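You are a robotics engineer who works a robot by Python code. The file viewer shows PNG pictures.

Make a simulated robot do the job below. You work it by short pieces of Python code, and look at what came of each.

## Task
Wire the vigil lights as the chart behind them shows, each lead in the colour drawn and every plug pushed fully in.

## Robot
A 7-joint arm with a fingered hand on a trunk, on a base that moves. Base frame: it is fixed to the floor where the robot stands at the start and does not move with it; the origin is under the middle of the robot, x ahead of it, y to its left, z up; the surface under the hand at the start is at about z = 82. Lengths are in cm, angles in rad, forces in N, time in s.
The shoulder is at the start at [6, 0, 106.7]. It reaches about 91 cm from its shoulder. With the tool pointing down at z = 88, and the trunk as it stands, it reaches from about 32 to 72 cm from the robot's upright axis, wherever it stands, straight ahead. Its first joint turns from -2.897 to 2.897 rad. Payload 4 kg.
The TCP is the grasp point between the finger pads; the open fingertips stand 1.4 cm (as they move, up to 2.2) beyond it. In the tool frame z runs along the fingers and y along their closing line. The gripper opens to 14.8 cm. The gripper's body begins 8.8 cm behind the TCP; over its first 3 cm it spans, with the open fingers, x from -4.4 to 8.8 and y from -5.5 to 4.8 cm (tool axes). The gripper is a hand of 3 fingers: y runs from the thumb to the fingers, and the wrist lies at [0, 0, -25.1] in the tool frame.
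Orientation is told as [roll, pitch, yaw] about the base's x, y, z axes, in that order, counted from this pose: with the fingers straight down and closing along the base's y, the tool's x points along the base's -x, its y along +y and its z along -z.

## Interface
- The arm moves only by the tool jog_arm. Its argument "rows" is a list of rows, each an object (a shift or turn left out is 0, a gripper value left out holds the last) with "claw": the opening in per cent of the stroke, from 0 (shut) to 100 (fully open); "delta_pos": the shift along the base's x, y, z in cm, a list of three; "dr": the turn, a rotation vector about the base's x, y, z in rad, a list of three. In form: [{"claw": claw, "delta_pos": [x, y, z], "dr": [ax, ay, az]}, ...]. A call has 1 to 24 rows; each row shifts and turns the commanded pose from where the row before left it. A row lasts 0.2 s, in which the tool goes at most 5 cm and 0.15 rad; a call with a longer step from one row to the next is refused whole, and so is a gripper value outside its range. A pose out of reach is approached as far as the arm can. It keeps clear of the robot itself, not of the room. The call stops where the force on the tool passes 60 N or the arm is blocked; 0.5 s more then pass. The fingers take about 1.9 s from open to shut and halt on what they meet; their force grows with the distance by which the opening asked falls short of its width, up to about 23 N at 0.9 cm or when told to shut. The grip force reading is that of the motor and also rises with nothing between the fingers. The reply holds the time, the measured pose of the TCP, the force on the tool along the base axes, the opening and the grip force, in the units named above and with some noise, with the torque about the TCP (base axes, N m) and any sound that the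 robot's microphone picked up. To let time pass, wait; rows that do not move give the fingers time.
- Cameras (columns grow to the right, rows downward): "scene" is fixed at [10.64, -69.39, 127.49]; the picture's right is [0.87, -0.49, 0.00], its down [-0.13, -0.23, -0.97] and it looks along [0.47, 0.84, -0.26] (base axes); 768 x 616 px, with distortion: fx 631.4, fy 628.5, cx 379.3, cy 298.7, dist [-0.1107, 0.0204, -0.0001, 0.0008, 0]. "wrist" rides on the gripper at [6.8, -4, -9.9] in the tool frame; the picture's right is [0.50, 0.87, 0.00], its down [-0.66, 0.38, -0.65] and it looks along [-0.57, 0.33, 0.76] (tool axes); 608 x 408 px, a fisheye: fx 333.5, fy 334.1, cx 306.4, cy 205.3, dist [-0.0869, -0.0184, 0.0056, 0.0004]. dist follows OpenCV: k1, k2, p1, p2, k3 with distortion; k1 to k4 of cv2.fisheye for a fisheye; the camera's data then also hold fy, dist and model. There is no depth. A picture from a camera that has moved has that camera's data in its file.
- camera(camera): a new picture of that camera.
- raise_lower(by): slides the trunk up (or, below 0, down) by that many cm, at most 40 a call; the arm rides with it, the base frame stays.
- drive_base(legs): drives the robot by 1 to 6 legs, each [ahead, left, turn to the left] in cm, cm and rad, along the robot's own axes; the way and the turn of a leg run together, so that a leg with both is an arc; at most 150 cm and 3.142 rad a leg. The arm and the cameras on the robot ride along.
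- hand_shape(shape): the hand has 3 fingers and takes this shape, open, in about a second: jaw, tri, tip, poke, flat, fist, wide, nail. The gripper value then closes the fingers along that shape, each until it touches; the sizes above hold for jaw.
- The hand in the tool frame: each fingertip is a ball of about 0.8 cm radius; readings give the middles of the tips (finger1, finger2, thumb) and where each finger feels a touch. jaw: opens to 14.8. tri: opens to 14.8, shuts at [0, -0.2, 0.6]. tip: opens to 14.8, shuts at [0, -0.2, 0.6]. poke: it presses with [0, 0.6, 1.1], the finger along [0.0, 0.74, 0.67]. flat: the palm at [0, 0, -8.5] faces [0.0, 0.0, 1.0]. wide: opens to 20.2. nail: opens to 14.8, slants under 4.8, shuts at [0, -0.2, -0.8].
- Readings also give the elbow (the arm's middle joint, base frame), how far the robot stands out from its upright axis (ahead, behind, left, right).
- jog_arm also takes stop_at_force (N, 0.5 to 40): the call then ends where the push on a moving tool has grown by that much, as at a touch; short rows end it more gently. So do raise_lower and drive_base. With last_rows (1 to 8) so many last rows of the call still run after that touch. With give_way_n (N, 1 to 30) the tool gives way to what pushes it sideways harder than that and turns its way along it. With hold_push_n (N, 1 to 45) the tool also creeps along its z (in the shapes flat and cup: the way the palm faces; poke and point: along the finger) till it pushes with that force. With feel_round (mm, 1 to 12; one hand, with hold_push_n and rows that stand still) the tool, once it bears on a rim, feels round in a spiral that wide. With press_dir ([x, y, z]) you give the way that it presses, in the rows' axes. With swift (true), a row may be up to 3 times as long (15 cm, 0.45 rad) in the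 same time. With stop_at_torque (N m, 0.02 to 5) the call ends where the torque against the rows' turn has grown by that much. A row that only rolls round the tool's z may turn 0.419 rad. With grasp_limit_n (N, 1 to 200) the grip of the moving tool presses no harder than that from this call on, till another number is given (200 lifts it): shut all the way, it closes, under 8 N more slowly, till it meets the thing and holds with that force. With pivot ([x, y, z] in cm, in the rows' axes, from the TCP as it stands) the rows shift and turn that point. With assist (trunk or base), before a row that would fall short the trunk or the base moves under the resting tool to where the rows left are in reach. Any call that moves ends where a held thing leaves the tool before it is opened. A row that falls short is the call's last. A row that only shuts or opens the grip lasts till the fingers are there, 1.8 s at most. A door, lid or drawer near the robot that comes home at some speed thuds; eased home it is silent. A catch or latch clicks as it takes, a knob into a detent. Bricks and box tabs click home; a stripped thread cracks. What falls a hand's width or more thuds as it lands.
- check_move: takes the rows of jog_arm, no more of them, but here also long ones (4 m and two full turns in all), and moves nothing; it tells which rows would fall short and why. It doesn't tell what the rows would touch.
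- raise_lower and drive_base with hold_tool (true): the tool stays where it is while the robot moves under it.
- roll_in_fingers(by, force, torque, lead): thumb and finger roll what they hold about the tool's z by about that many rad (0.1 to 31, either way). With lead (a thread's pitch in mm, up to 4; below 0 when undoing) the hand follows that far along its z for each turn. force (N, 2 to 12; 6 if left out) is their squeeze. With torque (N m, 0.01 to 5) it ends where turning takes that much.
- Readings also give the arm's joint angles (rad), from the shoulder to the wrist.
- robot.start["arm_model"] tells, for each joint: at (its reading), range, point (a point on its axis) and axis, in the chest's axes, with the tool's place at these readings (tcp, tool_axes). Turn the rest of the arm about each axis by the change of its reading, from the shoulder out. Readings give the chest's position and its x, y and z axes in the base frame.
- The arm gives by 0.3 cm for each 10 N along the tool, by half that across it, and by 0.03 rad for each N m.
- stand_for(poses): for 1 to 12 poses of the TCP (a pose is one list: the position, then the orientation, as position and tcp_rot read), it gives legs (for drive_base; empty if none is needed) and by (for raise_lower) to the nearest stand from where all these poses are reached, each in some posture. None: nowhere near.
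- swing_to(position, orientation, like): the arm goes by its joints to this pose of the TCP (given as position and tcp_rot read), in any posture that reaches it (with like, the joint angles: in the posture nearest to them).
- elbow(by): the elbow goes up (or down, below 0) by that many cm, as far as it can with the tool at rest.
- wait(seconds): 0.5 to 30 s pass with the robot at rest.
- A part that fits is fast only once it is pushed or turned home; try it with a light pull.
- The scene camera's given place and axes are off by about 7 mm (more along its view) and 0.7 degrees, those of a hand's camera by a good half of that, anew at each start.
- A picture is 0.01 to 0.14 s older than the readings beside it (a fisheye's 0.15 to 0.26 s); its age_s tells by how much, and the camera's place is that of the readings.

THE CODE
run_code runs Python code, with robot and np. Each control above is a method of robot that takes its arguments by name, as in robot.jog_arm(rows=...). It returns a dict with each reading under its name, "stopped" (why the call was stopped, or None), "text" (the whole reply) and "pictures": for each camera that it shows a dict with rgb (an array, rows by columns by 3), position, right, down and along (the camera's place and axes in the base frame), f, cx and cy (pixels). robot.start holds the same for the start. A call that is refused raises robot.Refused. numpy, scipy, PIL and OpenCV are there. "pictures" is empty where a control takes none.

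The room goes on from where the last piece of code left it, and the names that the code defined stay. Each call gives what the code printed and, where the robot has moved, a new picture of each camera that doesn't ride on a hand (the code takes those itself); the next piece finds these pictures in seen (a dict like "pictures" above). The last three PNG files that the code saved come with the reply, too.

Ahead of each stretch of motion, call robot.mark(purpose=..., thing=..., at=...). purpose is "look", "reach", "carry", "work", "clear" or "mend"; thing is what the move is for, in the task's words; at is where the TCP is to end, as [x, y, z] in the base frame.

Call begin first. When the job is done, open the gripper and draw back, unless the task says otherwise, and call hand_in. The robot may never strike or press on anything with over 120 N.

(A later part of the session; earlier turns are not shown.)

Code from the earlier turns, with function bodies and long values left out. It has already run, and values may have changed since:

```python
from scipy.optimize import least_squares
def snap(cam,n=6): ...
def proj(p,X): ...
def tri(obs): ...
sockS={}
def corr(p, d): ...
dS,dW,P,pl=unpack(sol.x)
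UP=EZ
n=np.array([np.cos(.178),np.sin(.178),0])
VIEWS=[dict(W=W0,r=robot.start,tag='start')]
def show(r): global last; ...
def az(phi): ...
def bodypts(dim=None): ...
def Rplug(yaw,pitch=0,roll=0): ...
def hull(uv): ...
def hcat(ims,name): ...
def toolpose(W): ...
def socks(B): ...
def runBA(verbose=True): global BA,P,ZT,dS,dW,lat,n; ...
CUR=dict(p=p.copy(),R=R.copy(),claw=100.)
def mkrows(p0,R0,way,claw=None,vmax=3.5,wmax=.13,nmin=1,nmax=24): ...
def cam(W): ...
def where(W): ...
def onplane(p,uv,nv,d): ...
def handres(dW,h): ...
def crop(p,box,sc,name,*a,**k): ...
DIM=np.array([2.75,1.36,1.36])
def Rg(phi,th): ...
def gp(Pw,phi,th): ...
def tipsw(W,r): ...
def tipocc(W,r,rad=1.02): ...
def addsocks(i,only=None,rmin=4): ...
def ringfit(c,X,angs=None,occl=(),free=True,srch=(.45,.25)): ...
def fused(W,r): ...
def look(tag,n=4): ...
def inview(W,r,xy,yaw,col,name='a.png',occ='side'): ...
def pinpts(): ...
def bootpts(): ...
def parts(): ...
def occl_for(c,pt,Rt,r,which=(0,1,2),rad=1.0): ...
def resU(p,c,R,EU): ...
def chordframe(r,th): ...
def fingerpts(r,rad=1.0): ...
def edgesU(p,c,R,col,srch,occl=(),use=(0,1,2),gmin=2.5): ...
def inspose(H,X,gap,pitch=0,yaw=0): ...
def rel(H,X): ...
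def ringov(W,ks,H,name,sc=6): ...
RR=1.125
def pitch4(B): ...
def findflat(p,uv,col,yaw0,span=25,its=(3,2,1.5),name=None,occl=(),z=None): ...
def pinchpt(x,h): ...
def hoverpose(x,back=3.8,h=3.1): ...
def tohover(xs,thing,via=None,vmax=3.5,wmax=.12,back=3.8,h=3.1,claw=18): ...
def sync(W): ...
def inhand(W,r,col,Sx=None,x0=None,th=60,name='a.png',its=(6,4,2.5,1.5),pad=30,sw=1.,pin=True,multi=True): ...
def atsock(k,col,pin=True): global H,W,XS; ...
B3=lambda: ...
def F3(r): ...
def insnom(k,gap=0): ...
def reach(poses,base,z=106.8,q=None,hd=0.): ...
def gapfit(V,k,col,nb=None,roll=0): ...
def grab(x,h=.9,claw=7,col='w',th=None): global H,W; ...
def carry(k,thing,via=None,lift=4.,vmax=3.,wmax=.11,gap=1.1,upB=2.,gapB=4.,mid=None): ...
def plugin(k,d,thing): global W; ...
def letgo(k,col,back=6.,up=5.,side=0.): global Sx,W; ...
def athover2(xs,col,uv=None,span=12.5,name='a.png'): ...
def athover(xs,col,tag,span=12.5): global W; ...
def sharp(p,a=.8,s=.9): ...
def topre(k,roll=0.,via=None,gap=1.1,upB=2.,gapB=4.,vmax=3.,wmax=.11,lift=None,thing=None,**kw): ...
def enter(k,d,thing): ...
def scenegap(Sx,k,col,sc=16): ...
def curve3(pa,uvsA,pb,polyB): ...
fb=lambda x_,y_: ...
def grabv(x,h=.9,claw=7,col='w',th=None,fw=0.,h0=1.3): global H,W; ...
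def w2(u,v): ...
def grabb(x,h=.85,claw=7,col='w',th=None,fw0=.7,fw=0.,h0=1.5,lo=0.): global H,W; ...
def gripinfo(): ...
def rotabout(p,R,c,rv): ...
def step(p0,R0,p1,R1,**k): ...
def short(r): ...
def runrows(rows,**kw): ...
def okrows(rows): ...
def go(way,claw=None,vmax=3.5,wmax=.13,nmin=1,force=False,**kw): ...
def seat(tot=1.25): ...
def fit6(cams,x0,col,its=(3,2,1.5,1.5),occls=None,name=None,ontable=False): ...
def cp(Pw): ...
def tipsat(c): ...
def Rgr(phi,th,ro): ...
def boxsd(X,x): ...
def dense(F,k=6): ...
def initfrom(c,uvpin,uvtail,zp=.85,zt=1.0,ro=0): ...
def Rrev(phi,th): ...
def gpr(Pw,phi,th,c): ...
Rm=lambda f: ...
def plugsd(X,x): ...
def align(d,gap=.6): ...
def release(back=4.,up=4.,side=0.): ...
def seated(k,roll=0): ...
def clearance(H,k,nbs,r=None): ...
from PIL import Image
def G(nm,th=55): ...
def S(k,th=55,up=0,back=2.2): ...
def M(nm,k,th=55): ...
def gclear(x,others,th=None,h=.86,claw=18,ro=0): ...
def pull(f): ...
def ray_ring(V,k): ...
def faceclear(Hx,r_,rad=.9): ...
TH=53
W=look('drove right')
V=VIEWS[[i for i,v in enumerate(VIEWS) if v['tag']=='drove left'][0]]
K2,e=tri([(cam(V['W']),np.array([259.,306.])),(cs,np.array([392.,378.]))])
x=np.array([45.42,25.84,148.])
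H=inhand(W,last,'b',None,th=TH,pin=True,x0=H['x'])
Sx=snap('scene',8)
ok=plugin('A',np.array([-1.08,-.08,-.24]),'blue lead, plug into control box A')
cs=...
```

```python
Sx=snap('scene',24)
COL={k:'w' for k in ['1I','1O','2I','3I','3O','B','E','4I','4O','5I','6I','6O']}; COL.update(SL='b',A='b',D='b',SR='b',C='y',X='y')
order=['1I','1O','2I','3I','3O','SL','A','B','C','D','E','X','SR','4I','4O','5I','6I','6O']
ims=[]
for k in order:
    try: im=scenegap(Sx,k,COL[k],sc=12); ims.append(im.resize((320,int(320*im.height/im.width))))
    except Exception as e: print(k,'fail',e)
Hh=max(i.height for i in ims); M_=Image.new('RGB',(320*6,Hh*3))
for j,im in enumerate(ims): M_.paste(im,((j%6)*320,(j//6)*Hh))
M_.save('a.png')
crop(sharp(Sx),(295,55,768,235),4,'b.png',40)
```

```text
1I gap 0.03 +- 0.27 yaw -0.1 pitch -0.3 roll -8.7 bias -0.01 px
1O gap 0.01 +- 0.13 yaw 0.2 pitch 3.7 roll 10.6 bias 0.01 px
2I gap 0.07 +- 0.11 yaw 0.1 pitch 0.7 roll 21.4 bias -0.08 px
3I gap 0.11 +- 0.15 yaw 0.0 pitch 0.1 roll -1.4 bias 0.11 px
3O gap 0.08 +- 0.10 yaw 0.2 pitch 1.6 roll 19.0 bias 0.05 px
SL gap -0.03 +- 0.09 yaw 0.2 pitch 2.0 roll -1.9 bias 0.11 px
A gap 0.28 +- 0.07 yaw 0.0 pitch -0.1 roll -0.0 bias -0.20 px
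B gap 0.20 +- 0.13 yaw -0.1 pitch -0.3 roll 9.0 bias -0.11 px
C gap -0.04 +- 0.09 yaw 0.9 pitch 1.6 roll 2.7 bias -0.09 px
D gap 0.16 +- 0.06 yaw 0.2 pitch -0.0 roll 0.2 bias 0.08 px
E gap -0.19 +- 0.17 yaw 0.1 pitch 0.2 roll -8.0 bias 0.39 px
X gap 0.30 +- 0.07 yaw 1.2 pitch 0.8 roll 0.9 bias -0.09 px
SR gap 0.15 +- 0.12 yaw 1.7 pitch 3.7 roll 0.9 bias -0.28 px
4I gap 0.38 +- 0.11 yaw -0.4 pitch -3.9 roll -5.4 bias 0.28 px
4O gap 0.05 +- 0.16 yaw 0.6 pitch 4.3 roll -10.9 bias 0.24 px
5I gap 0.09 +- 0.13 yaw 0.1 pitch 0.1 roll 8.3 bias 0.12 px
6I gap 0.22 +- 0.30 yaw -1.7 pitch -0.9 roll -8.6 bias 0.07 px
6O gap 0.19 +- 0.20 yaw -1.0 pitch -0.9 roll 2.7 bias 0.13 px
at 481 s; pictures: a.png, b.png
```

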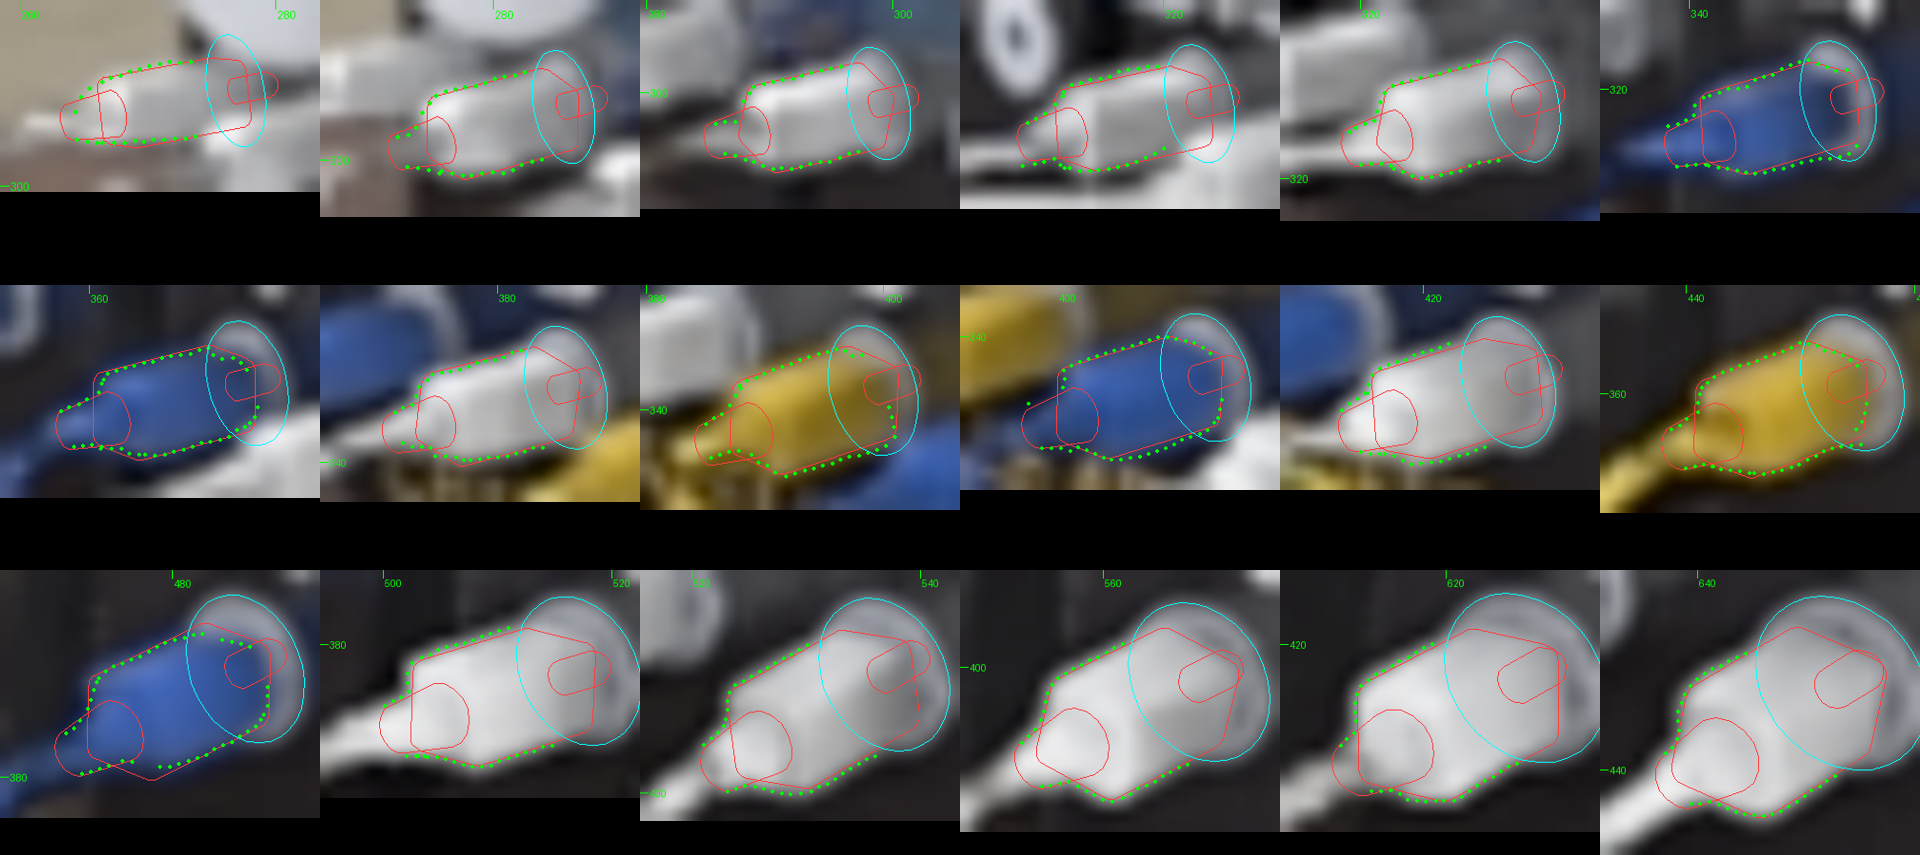

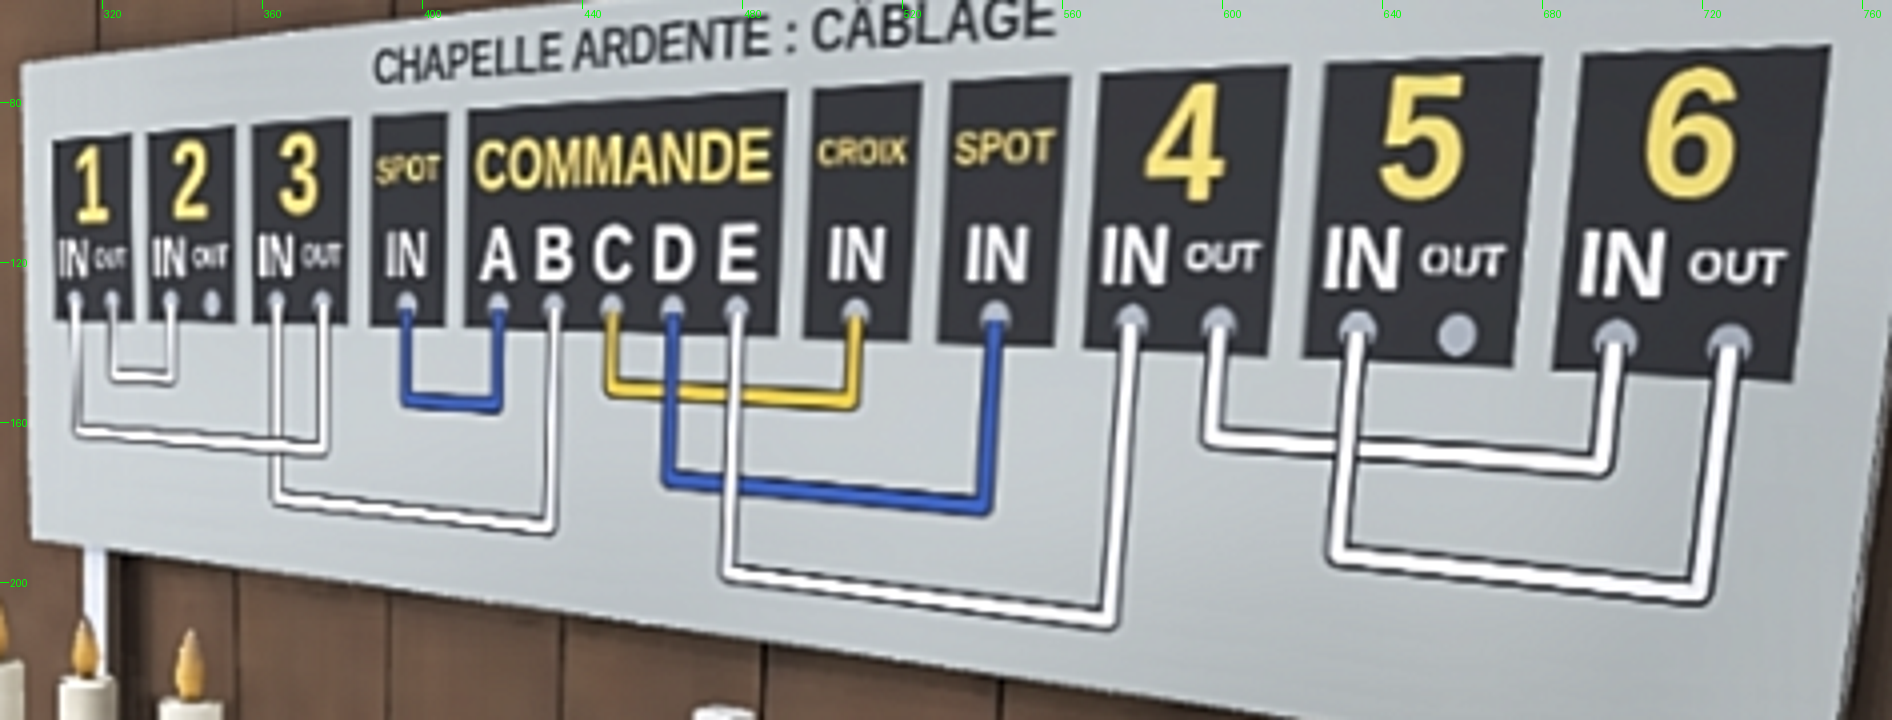

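```python
tg={v['tag']:v for v in VIEWS}
ims=[]
for t,k in [('after X','X'),('after SR','X'),('after 4I','4I'),('after A','A'),('after A','B'),('after A','SL'),('after SR','SR'),('after SL','3O')]:
    try: im=gapfit(tg[t],k,COL[k]); ims.append(im.resize((240,int(240*im.height/im.width))))
    except Exception as e: print(t,k,'fail',e)
hcat(ims,'a.png')
# combined wrist+scene fit with free yaw for the doubtful ones
def both(V,k,col):
    cw=cam(V['W']); oc=occl_for(cw,*toolpose(V['W']),V['r']); q=ringfit(cw,P[k],occl=oc+[hull(proj(cw,bodypts()@Rplug(10.69).T+P[k]-n*1.45))])
    offw=proj(cw,q[0])[0]-proj(cw,P[k])[0]; cw=dict(cw,cx=cw['cx']+offw[0],cy=cw['cy']+offw[1])
    c2=corr(Sx,dS); off=sockS[k]-proj(c2,P[k])[0]; c2=dict(c2,cx=c2['cx']+off[0],cy=c2['cy']+off[1])
    an=np.arange(0,6.4,.2); rg=P[k]+RR*(np.outer(np.cos(an),lat)+np.outer(np.sin(an),UP))
    def pose(y):
        R=Rplug(10.69+y[1],y[2],y[3]); return P[k]-n*y[0]-R[:,0]*DIM[0]/2,R
    y=np.array([.1,0,0,0,0,0.])
    for s in (2.5,1.5,1.2):
        E1_=edgesU(cw,*pose(y),col,s,oc+([hull(proj(cw,rg))] if col=='w' else []),use=(0,1)); E2_=edgesU(c2,*pose(y),col,max(1,s*.6),[hull(proj(c2,rg))] if col=='w' else [],use=(0,1))
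        so=least_squares(lambda y:np.r_[(resU(cw,*pose(y),E1_)+y[4])/.6,(resU(c2,*pose(y),E2_)+y[5])/.5,y[1]/6,y[2]/6,y[3]/15,y[4]/.3,y[5]/.3],y,loss='soft_l1',f_scale=.6); y=so.x
    print('both',k,'gap %.2f yaw %.1f pitch %.1f roll %.1f'%tuple(y[:4]))
for t,k in [('after 4I','4I'),('after SR','SR'),('after SR','X'),('after A','A'),('after A','B'),('after 1O','1O'),('after 3I','3I'),('after SL','SL')]:
    try: both(tg[t],k,COL[k])
    except Exception as e: print(k,'fail',e)
A0=robot.start['pictures']['scene']['rgb'].astype(float); A1=Sx['rgb'].astype(float)
Image.fromarray(np.clip(np.concatenate([A0[180:480,230:768],A1[180:480,230:768]],0),0,255).astype(np.uint8)).resize((1345,1500),Image.BICUBIC).save('b.png')
```

```text
after X X gap 0.18 yaw 0.8 pitch -0.3 roll 6.3 ring off [-0.09  0.02] 36
after SR X gap 0.24 yaw 1.0 pitch -0.1 roll -11.4 ring off [0.09 0.  ] 40
after 4I 4I gap 0.10 yaw -5.4 pitch 0.1 roll -3.1 ring off [0.12 0.18] 36
after A A gap 0.16 yaw 1.2 pitch -0.9 roll -4.3 ring off [-0.09  0.14] 39
after A B gap 0.16 yaw -2.6 pitch 0.4 roll -3.4 ring off [0.02 0.22] 37
after A SL gap 0.19 yaw 0.4 pitch -0.2 roll 3.7 ring off [-0.2   0.09] 30
after SR SR gap 0.35 yaw 3.4 pitch -0.6 roll -7.8 ring off [-0.07  0.01] 36
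after SL 3O gap 0.12 yaw -1.1 pitch 0.0 roll -15.3 ring off [-0.16  0.01] 36
both 4I gap 0.04 yaw -5.3 pitch -0.7 roll -9.7
both SR gap 0.26 yaw 4.9 pitch 1.9 roll -5.4
both X gap 0.22 yaw 0.6 pitch 1.8 roll 13.5
both A gap 0.14 yaw 1.7 pitch -0.8 roll 1.2
both B gap 0.11 yaw -2.3 pitch 0.8 roll -0.8
both 1O gap 0.05 yaw 1.9 pitch 3.5 roll 3.2
both 3I gap 0.04 yaw -0.5 pitch -0.2 roll 5.3
both SL gap 0.15 yaw 1.7 pitch 1.4 roll 6.9
at 481 s; pictures: a.png, b.png
```

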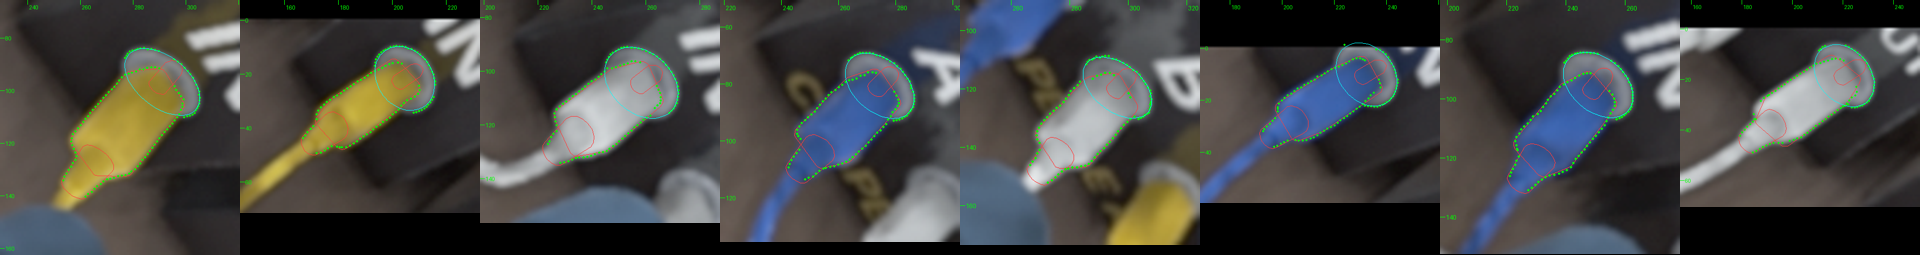

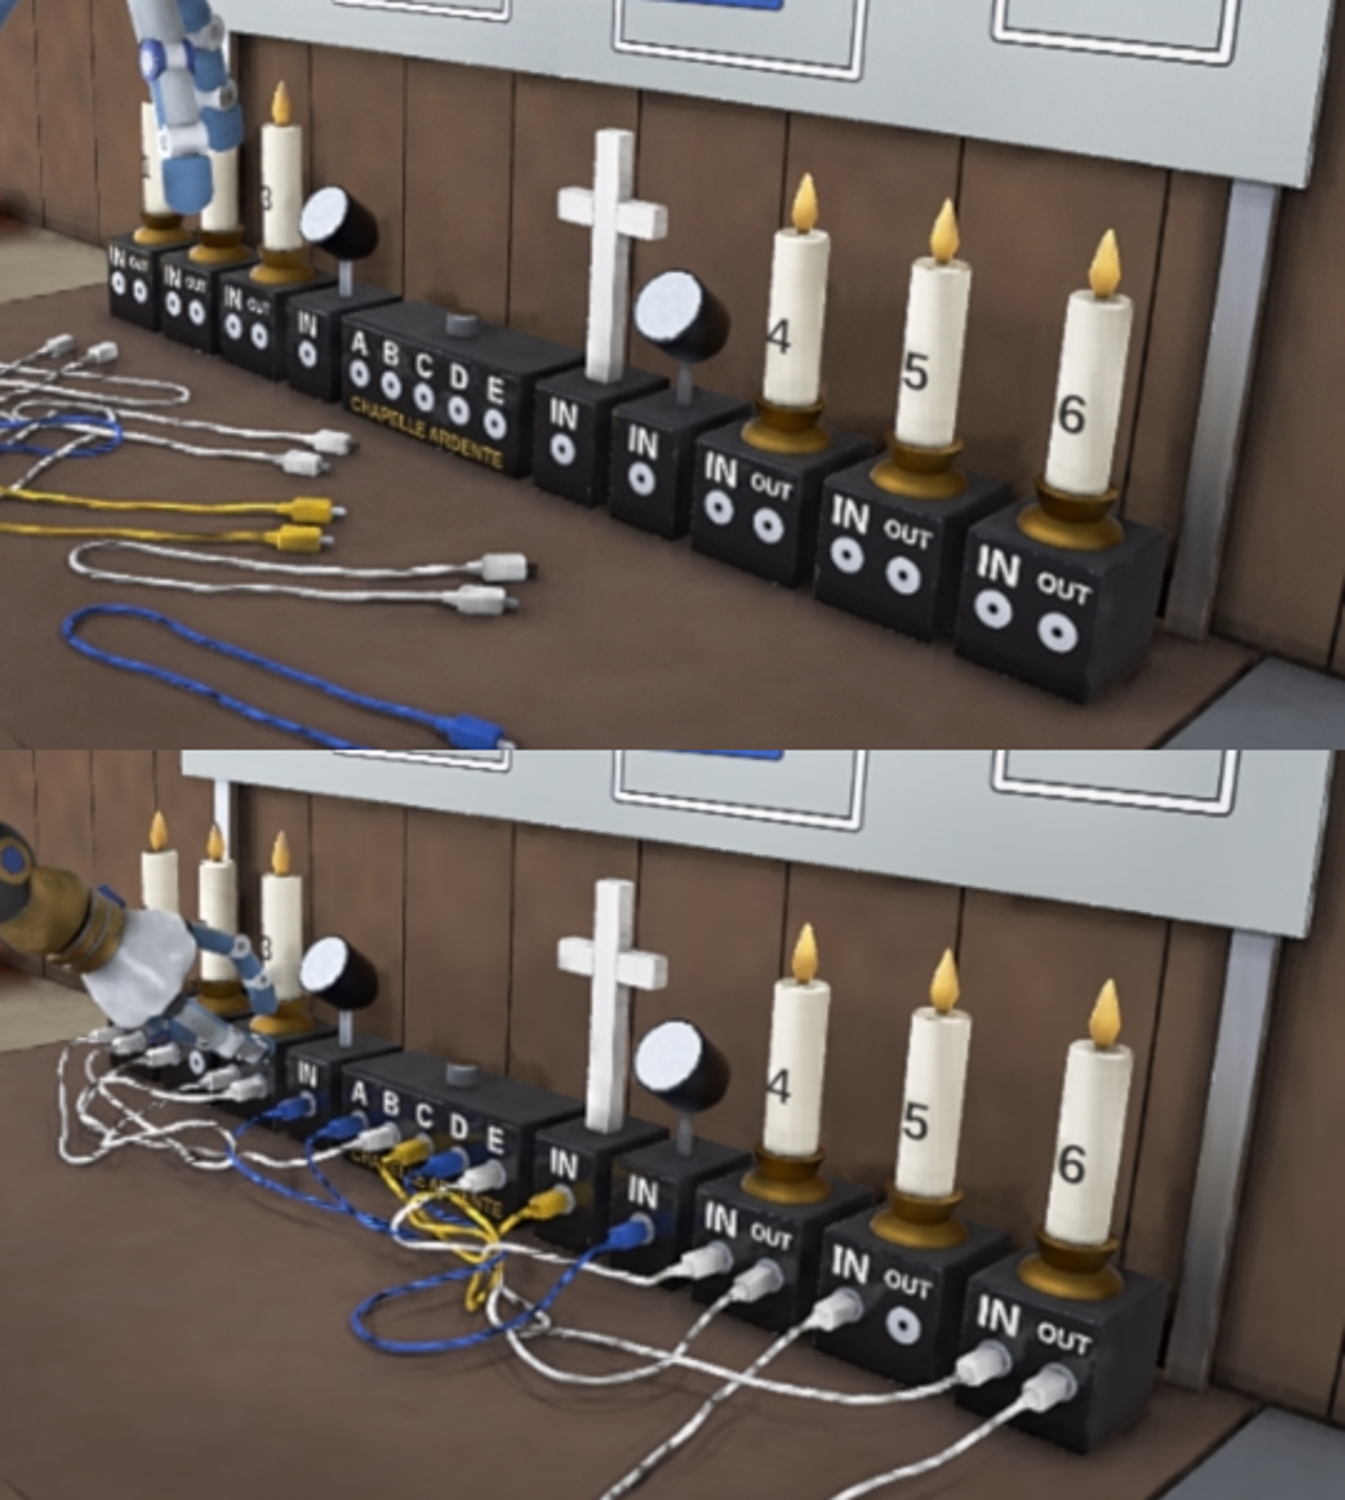

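```python
pE=CUR['p']-n*7+UP*13
robot.mark(purpose='clear',thing='wired vigil lights',at=pE.tolist())
rows=mkrows(CUR['p'],CUR['R'],[(pE,CUR['R'])],vmax=2.2)
for i,q in enumerate(rows): q['claw']=float(18+82*(i+1)/len(rows))
rows+=[dict(),dict()]
assert okrows(rows)
r=runrows(rows)
Sx=snap('scene',16); crop(sharp(Sx),(235,190,715,525),4,'a.png',40)
```

```text
t 483.6 stop None pos [54.19, 37.79, 109.22] rot [0.73, 0.722, -2.097] F [0.5, 0.2, -0.6] T [0.02, -0.01, 0.02] w 13.88 g 0.0
   tips [[7.01, 4.03, 0.62], [-6.85, 3.96, 0.64], [-0.07, -7.95, 0.61]] q [-1.955, 0.401, -1.571, 2.178, 0.246, 0.042, 1.159]
    {'mean force': [-0.31, 0.22, 0.23], "joints allow a turn about the tool's z of": [2.967, -5.76]}
at 484 s; pictures: scene, a.png
```

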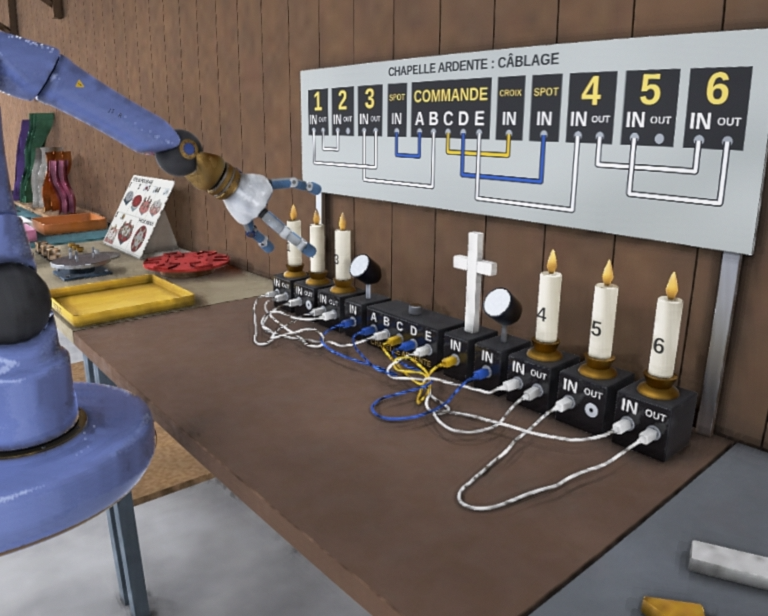

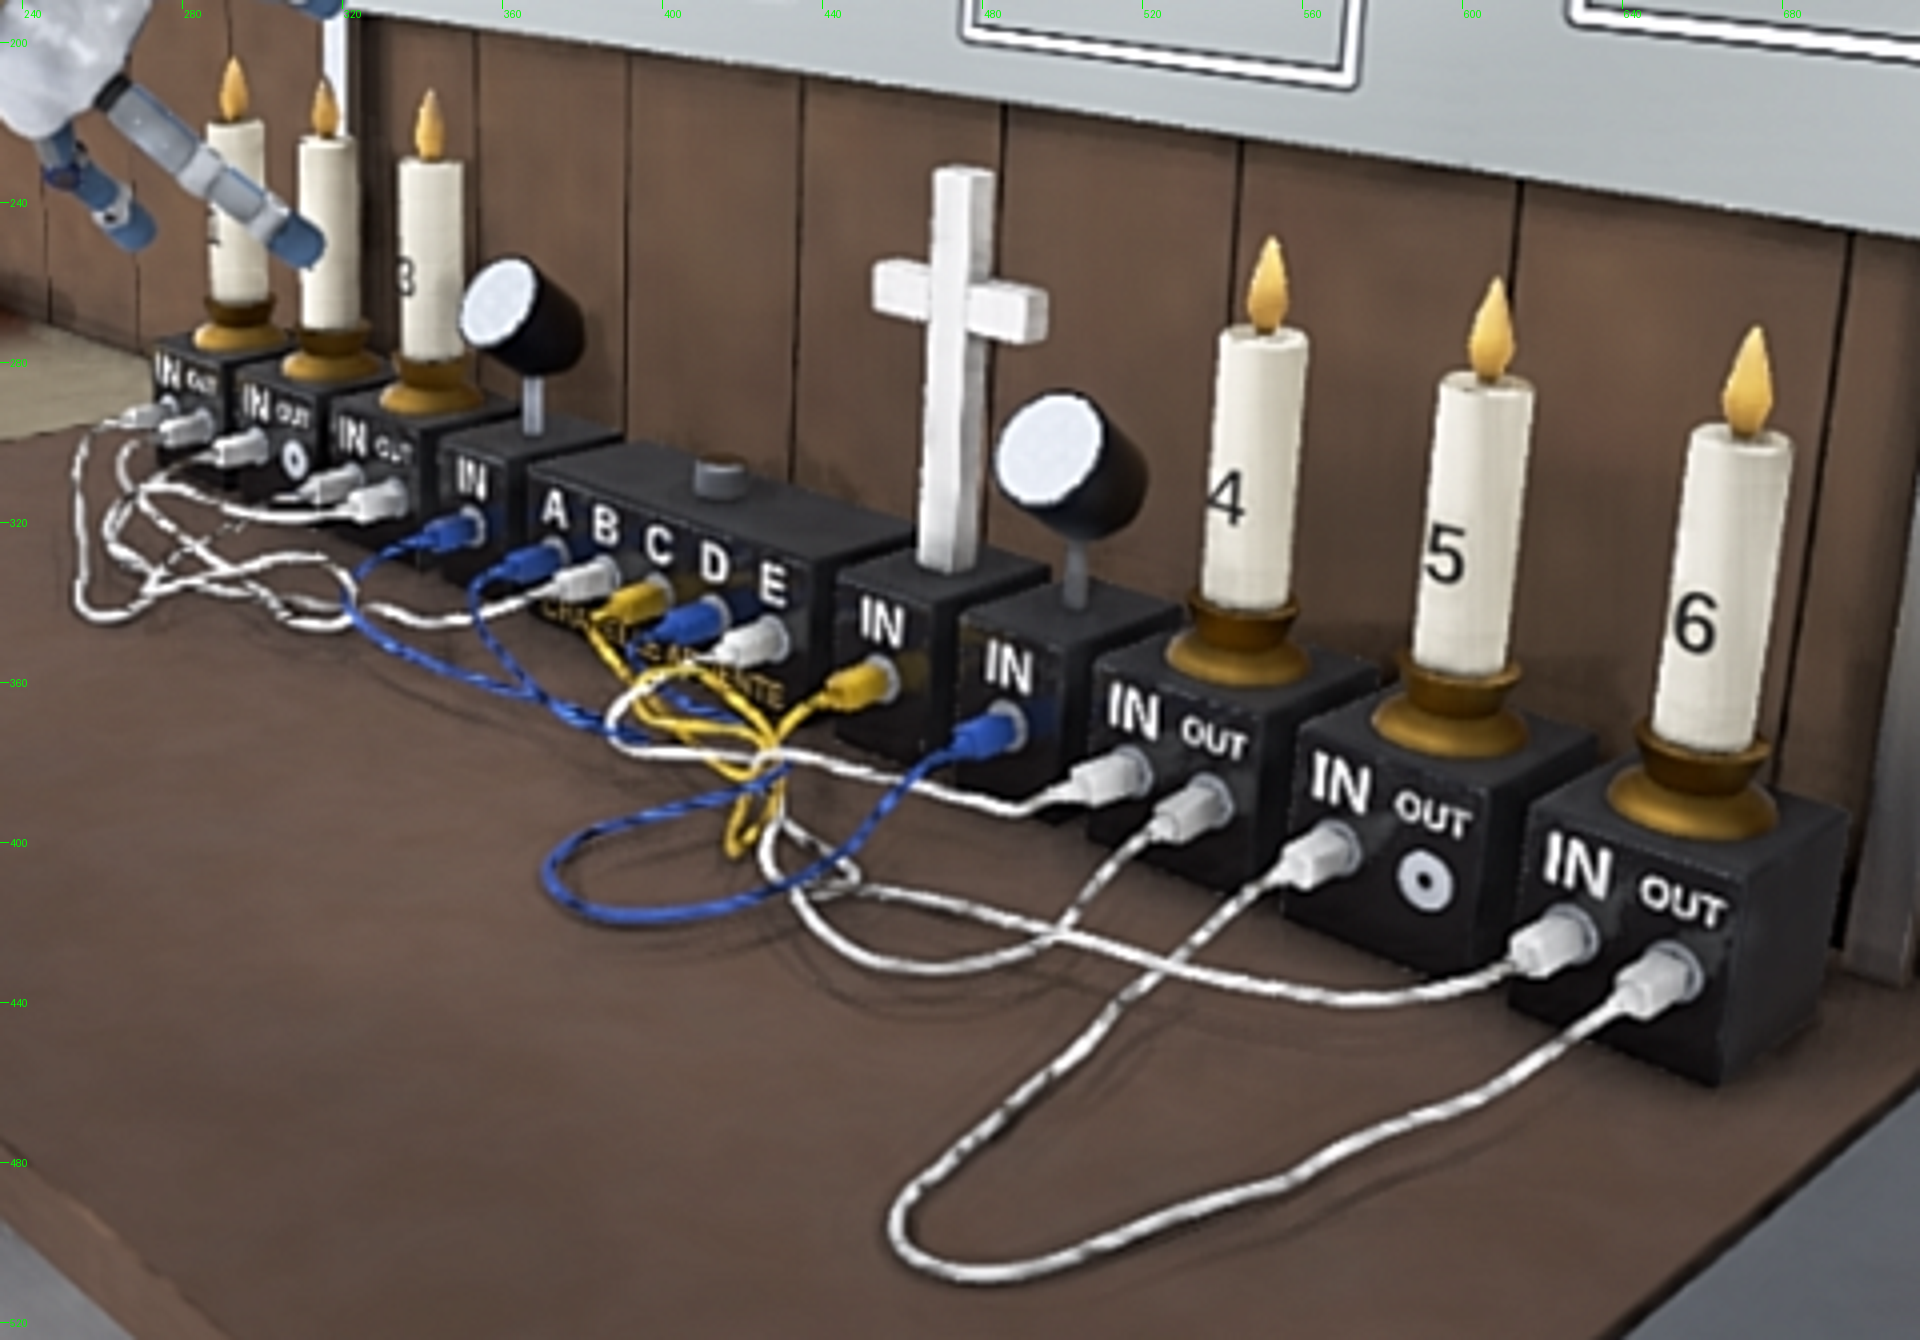

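Request:
hand_in()

```text
Handed in.
```

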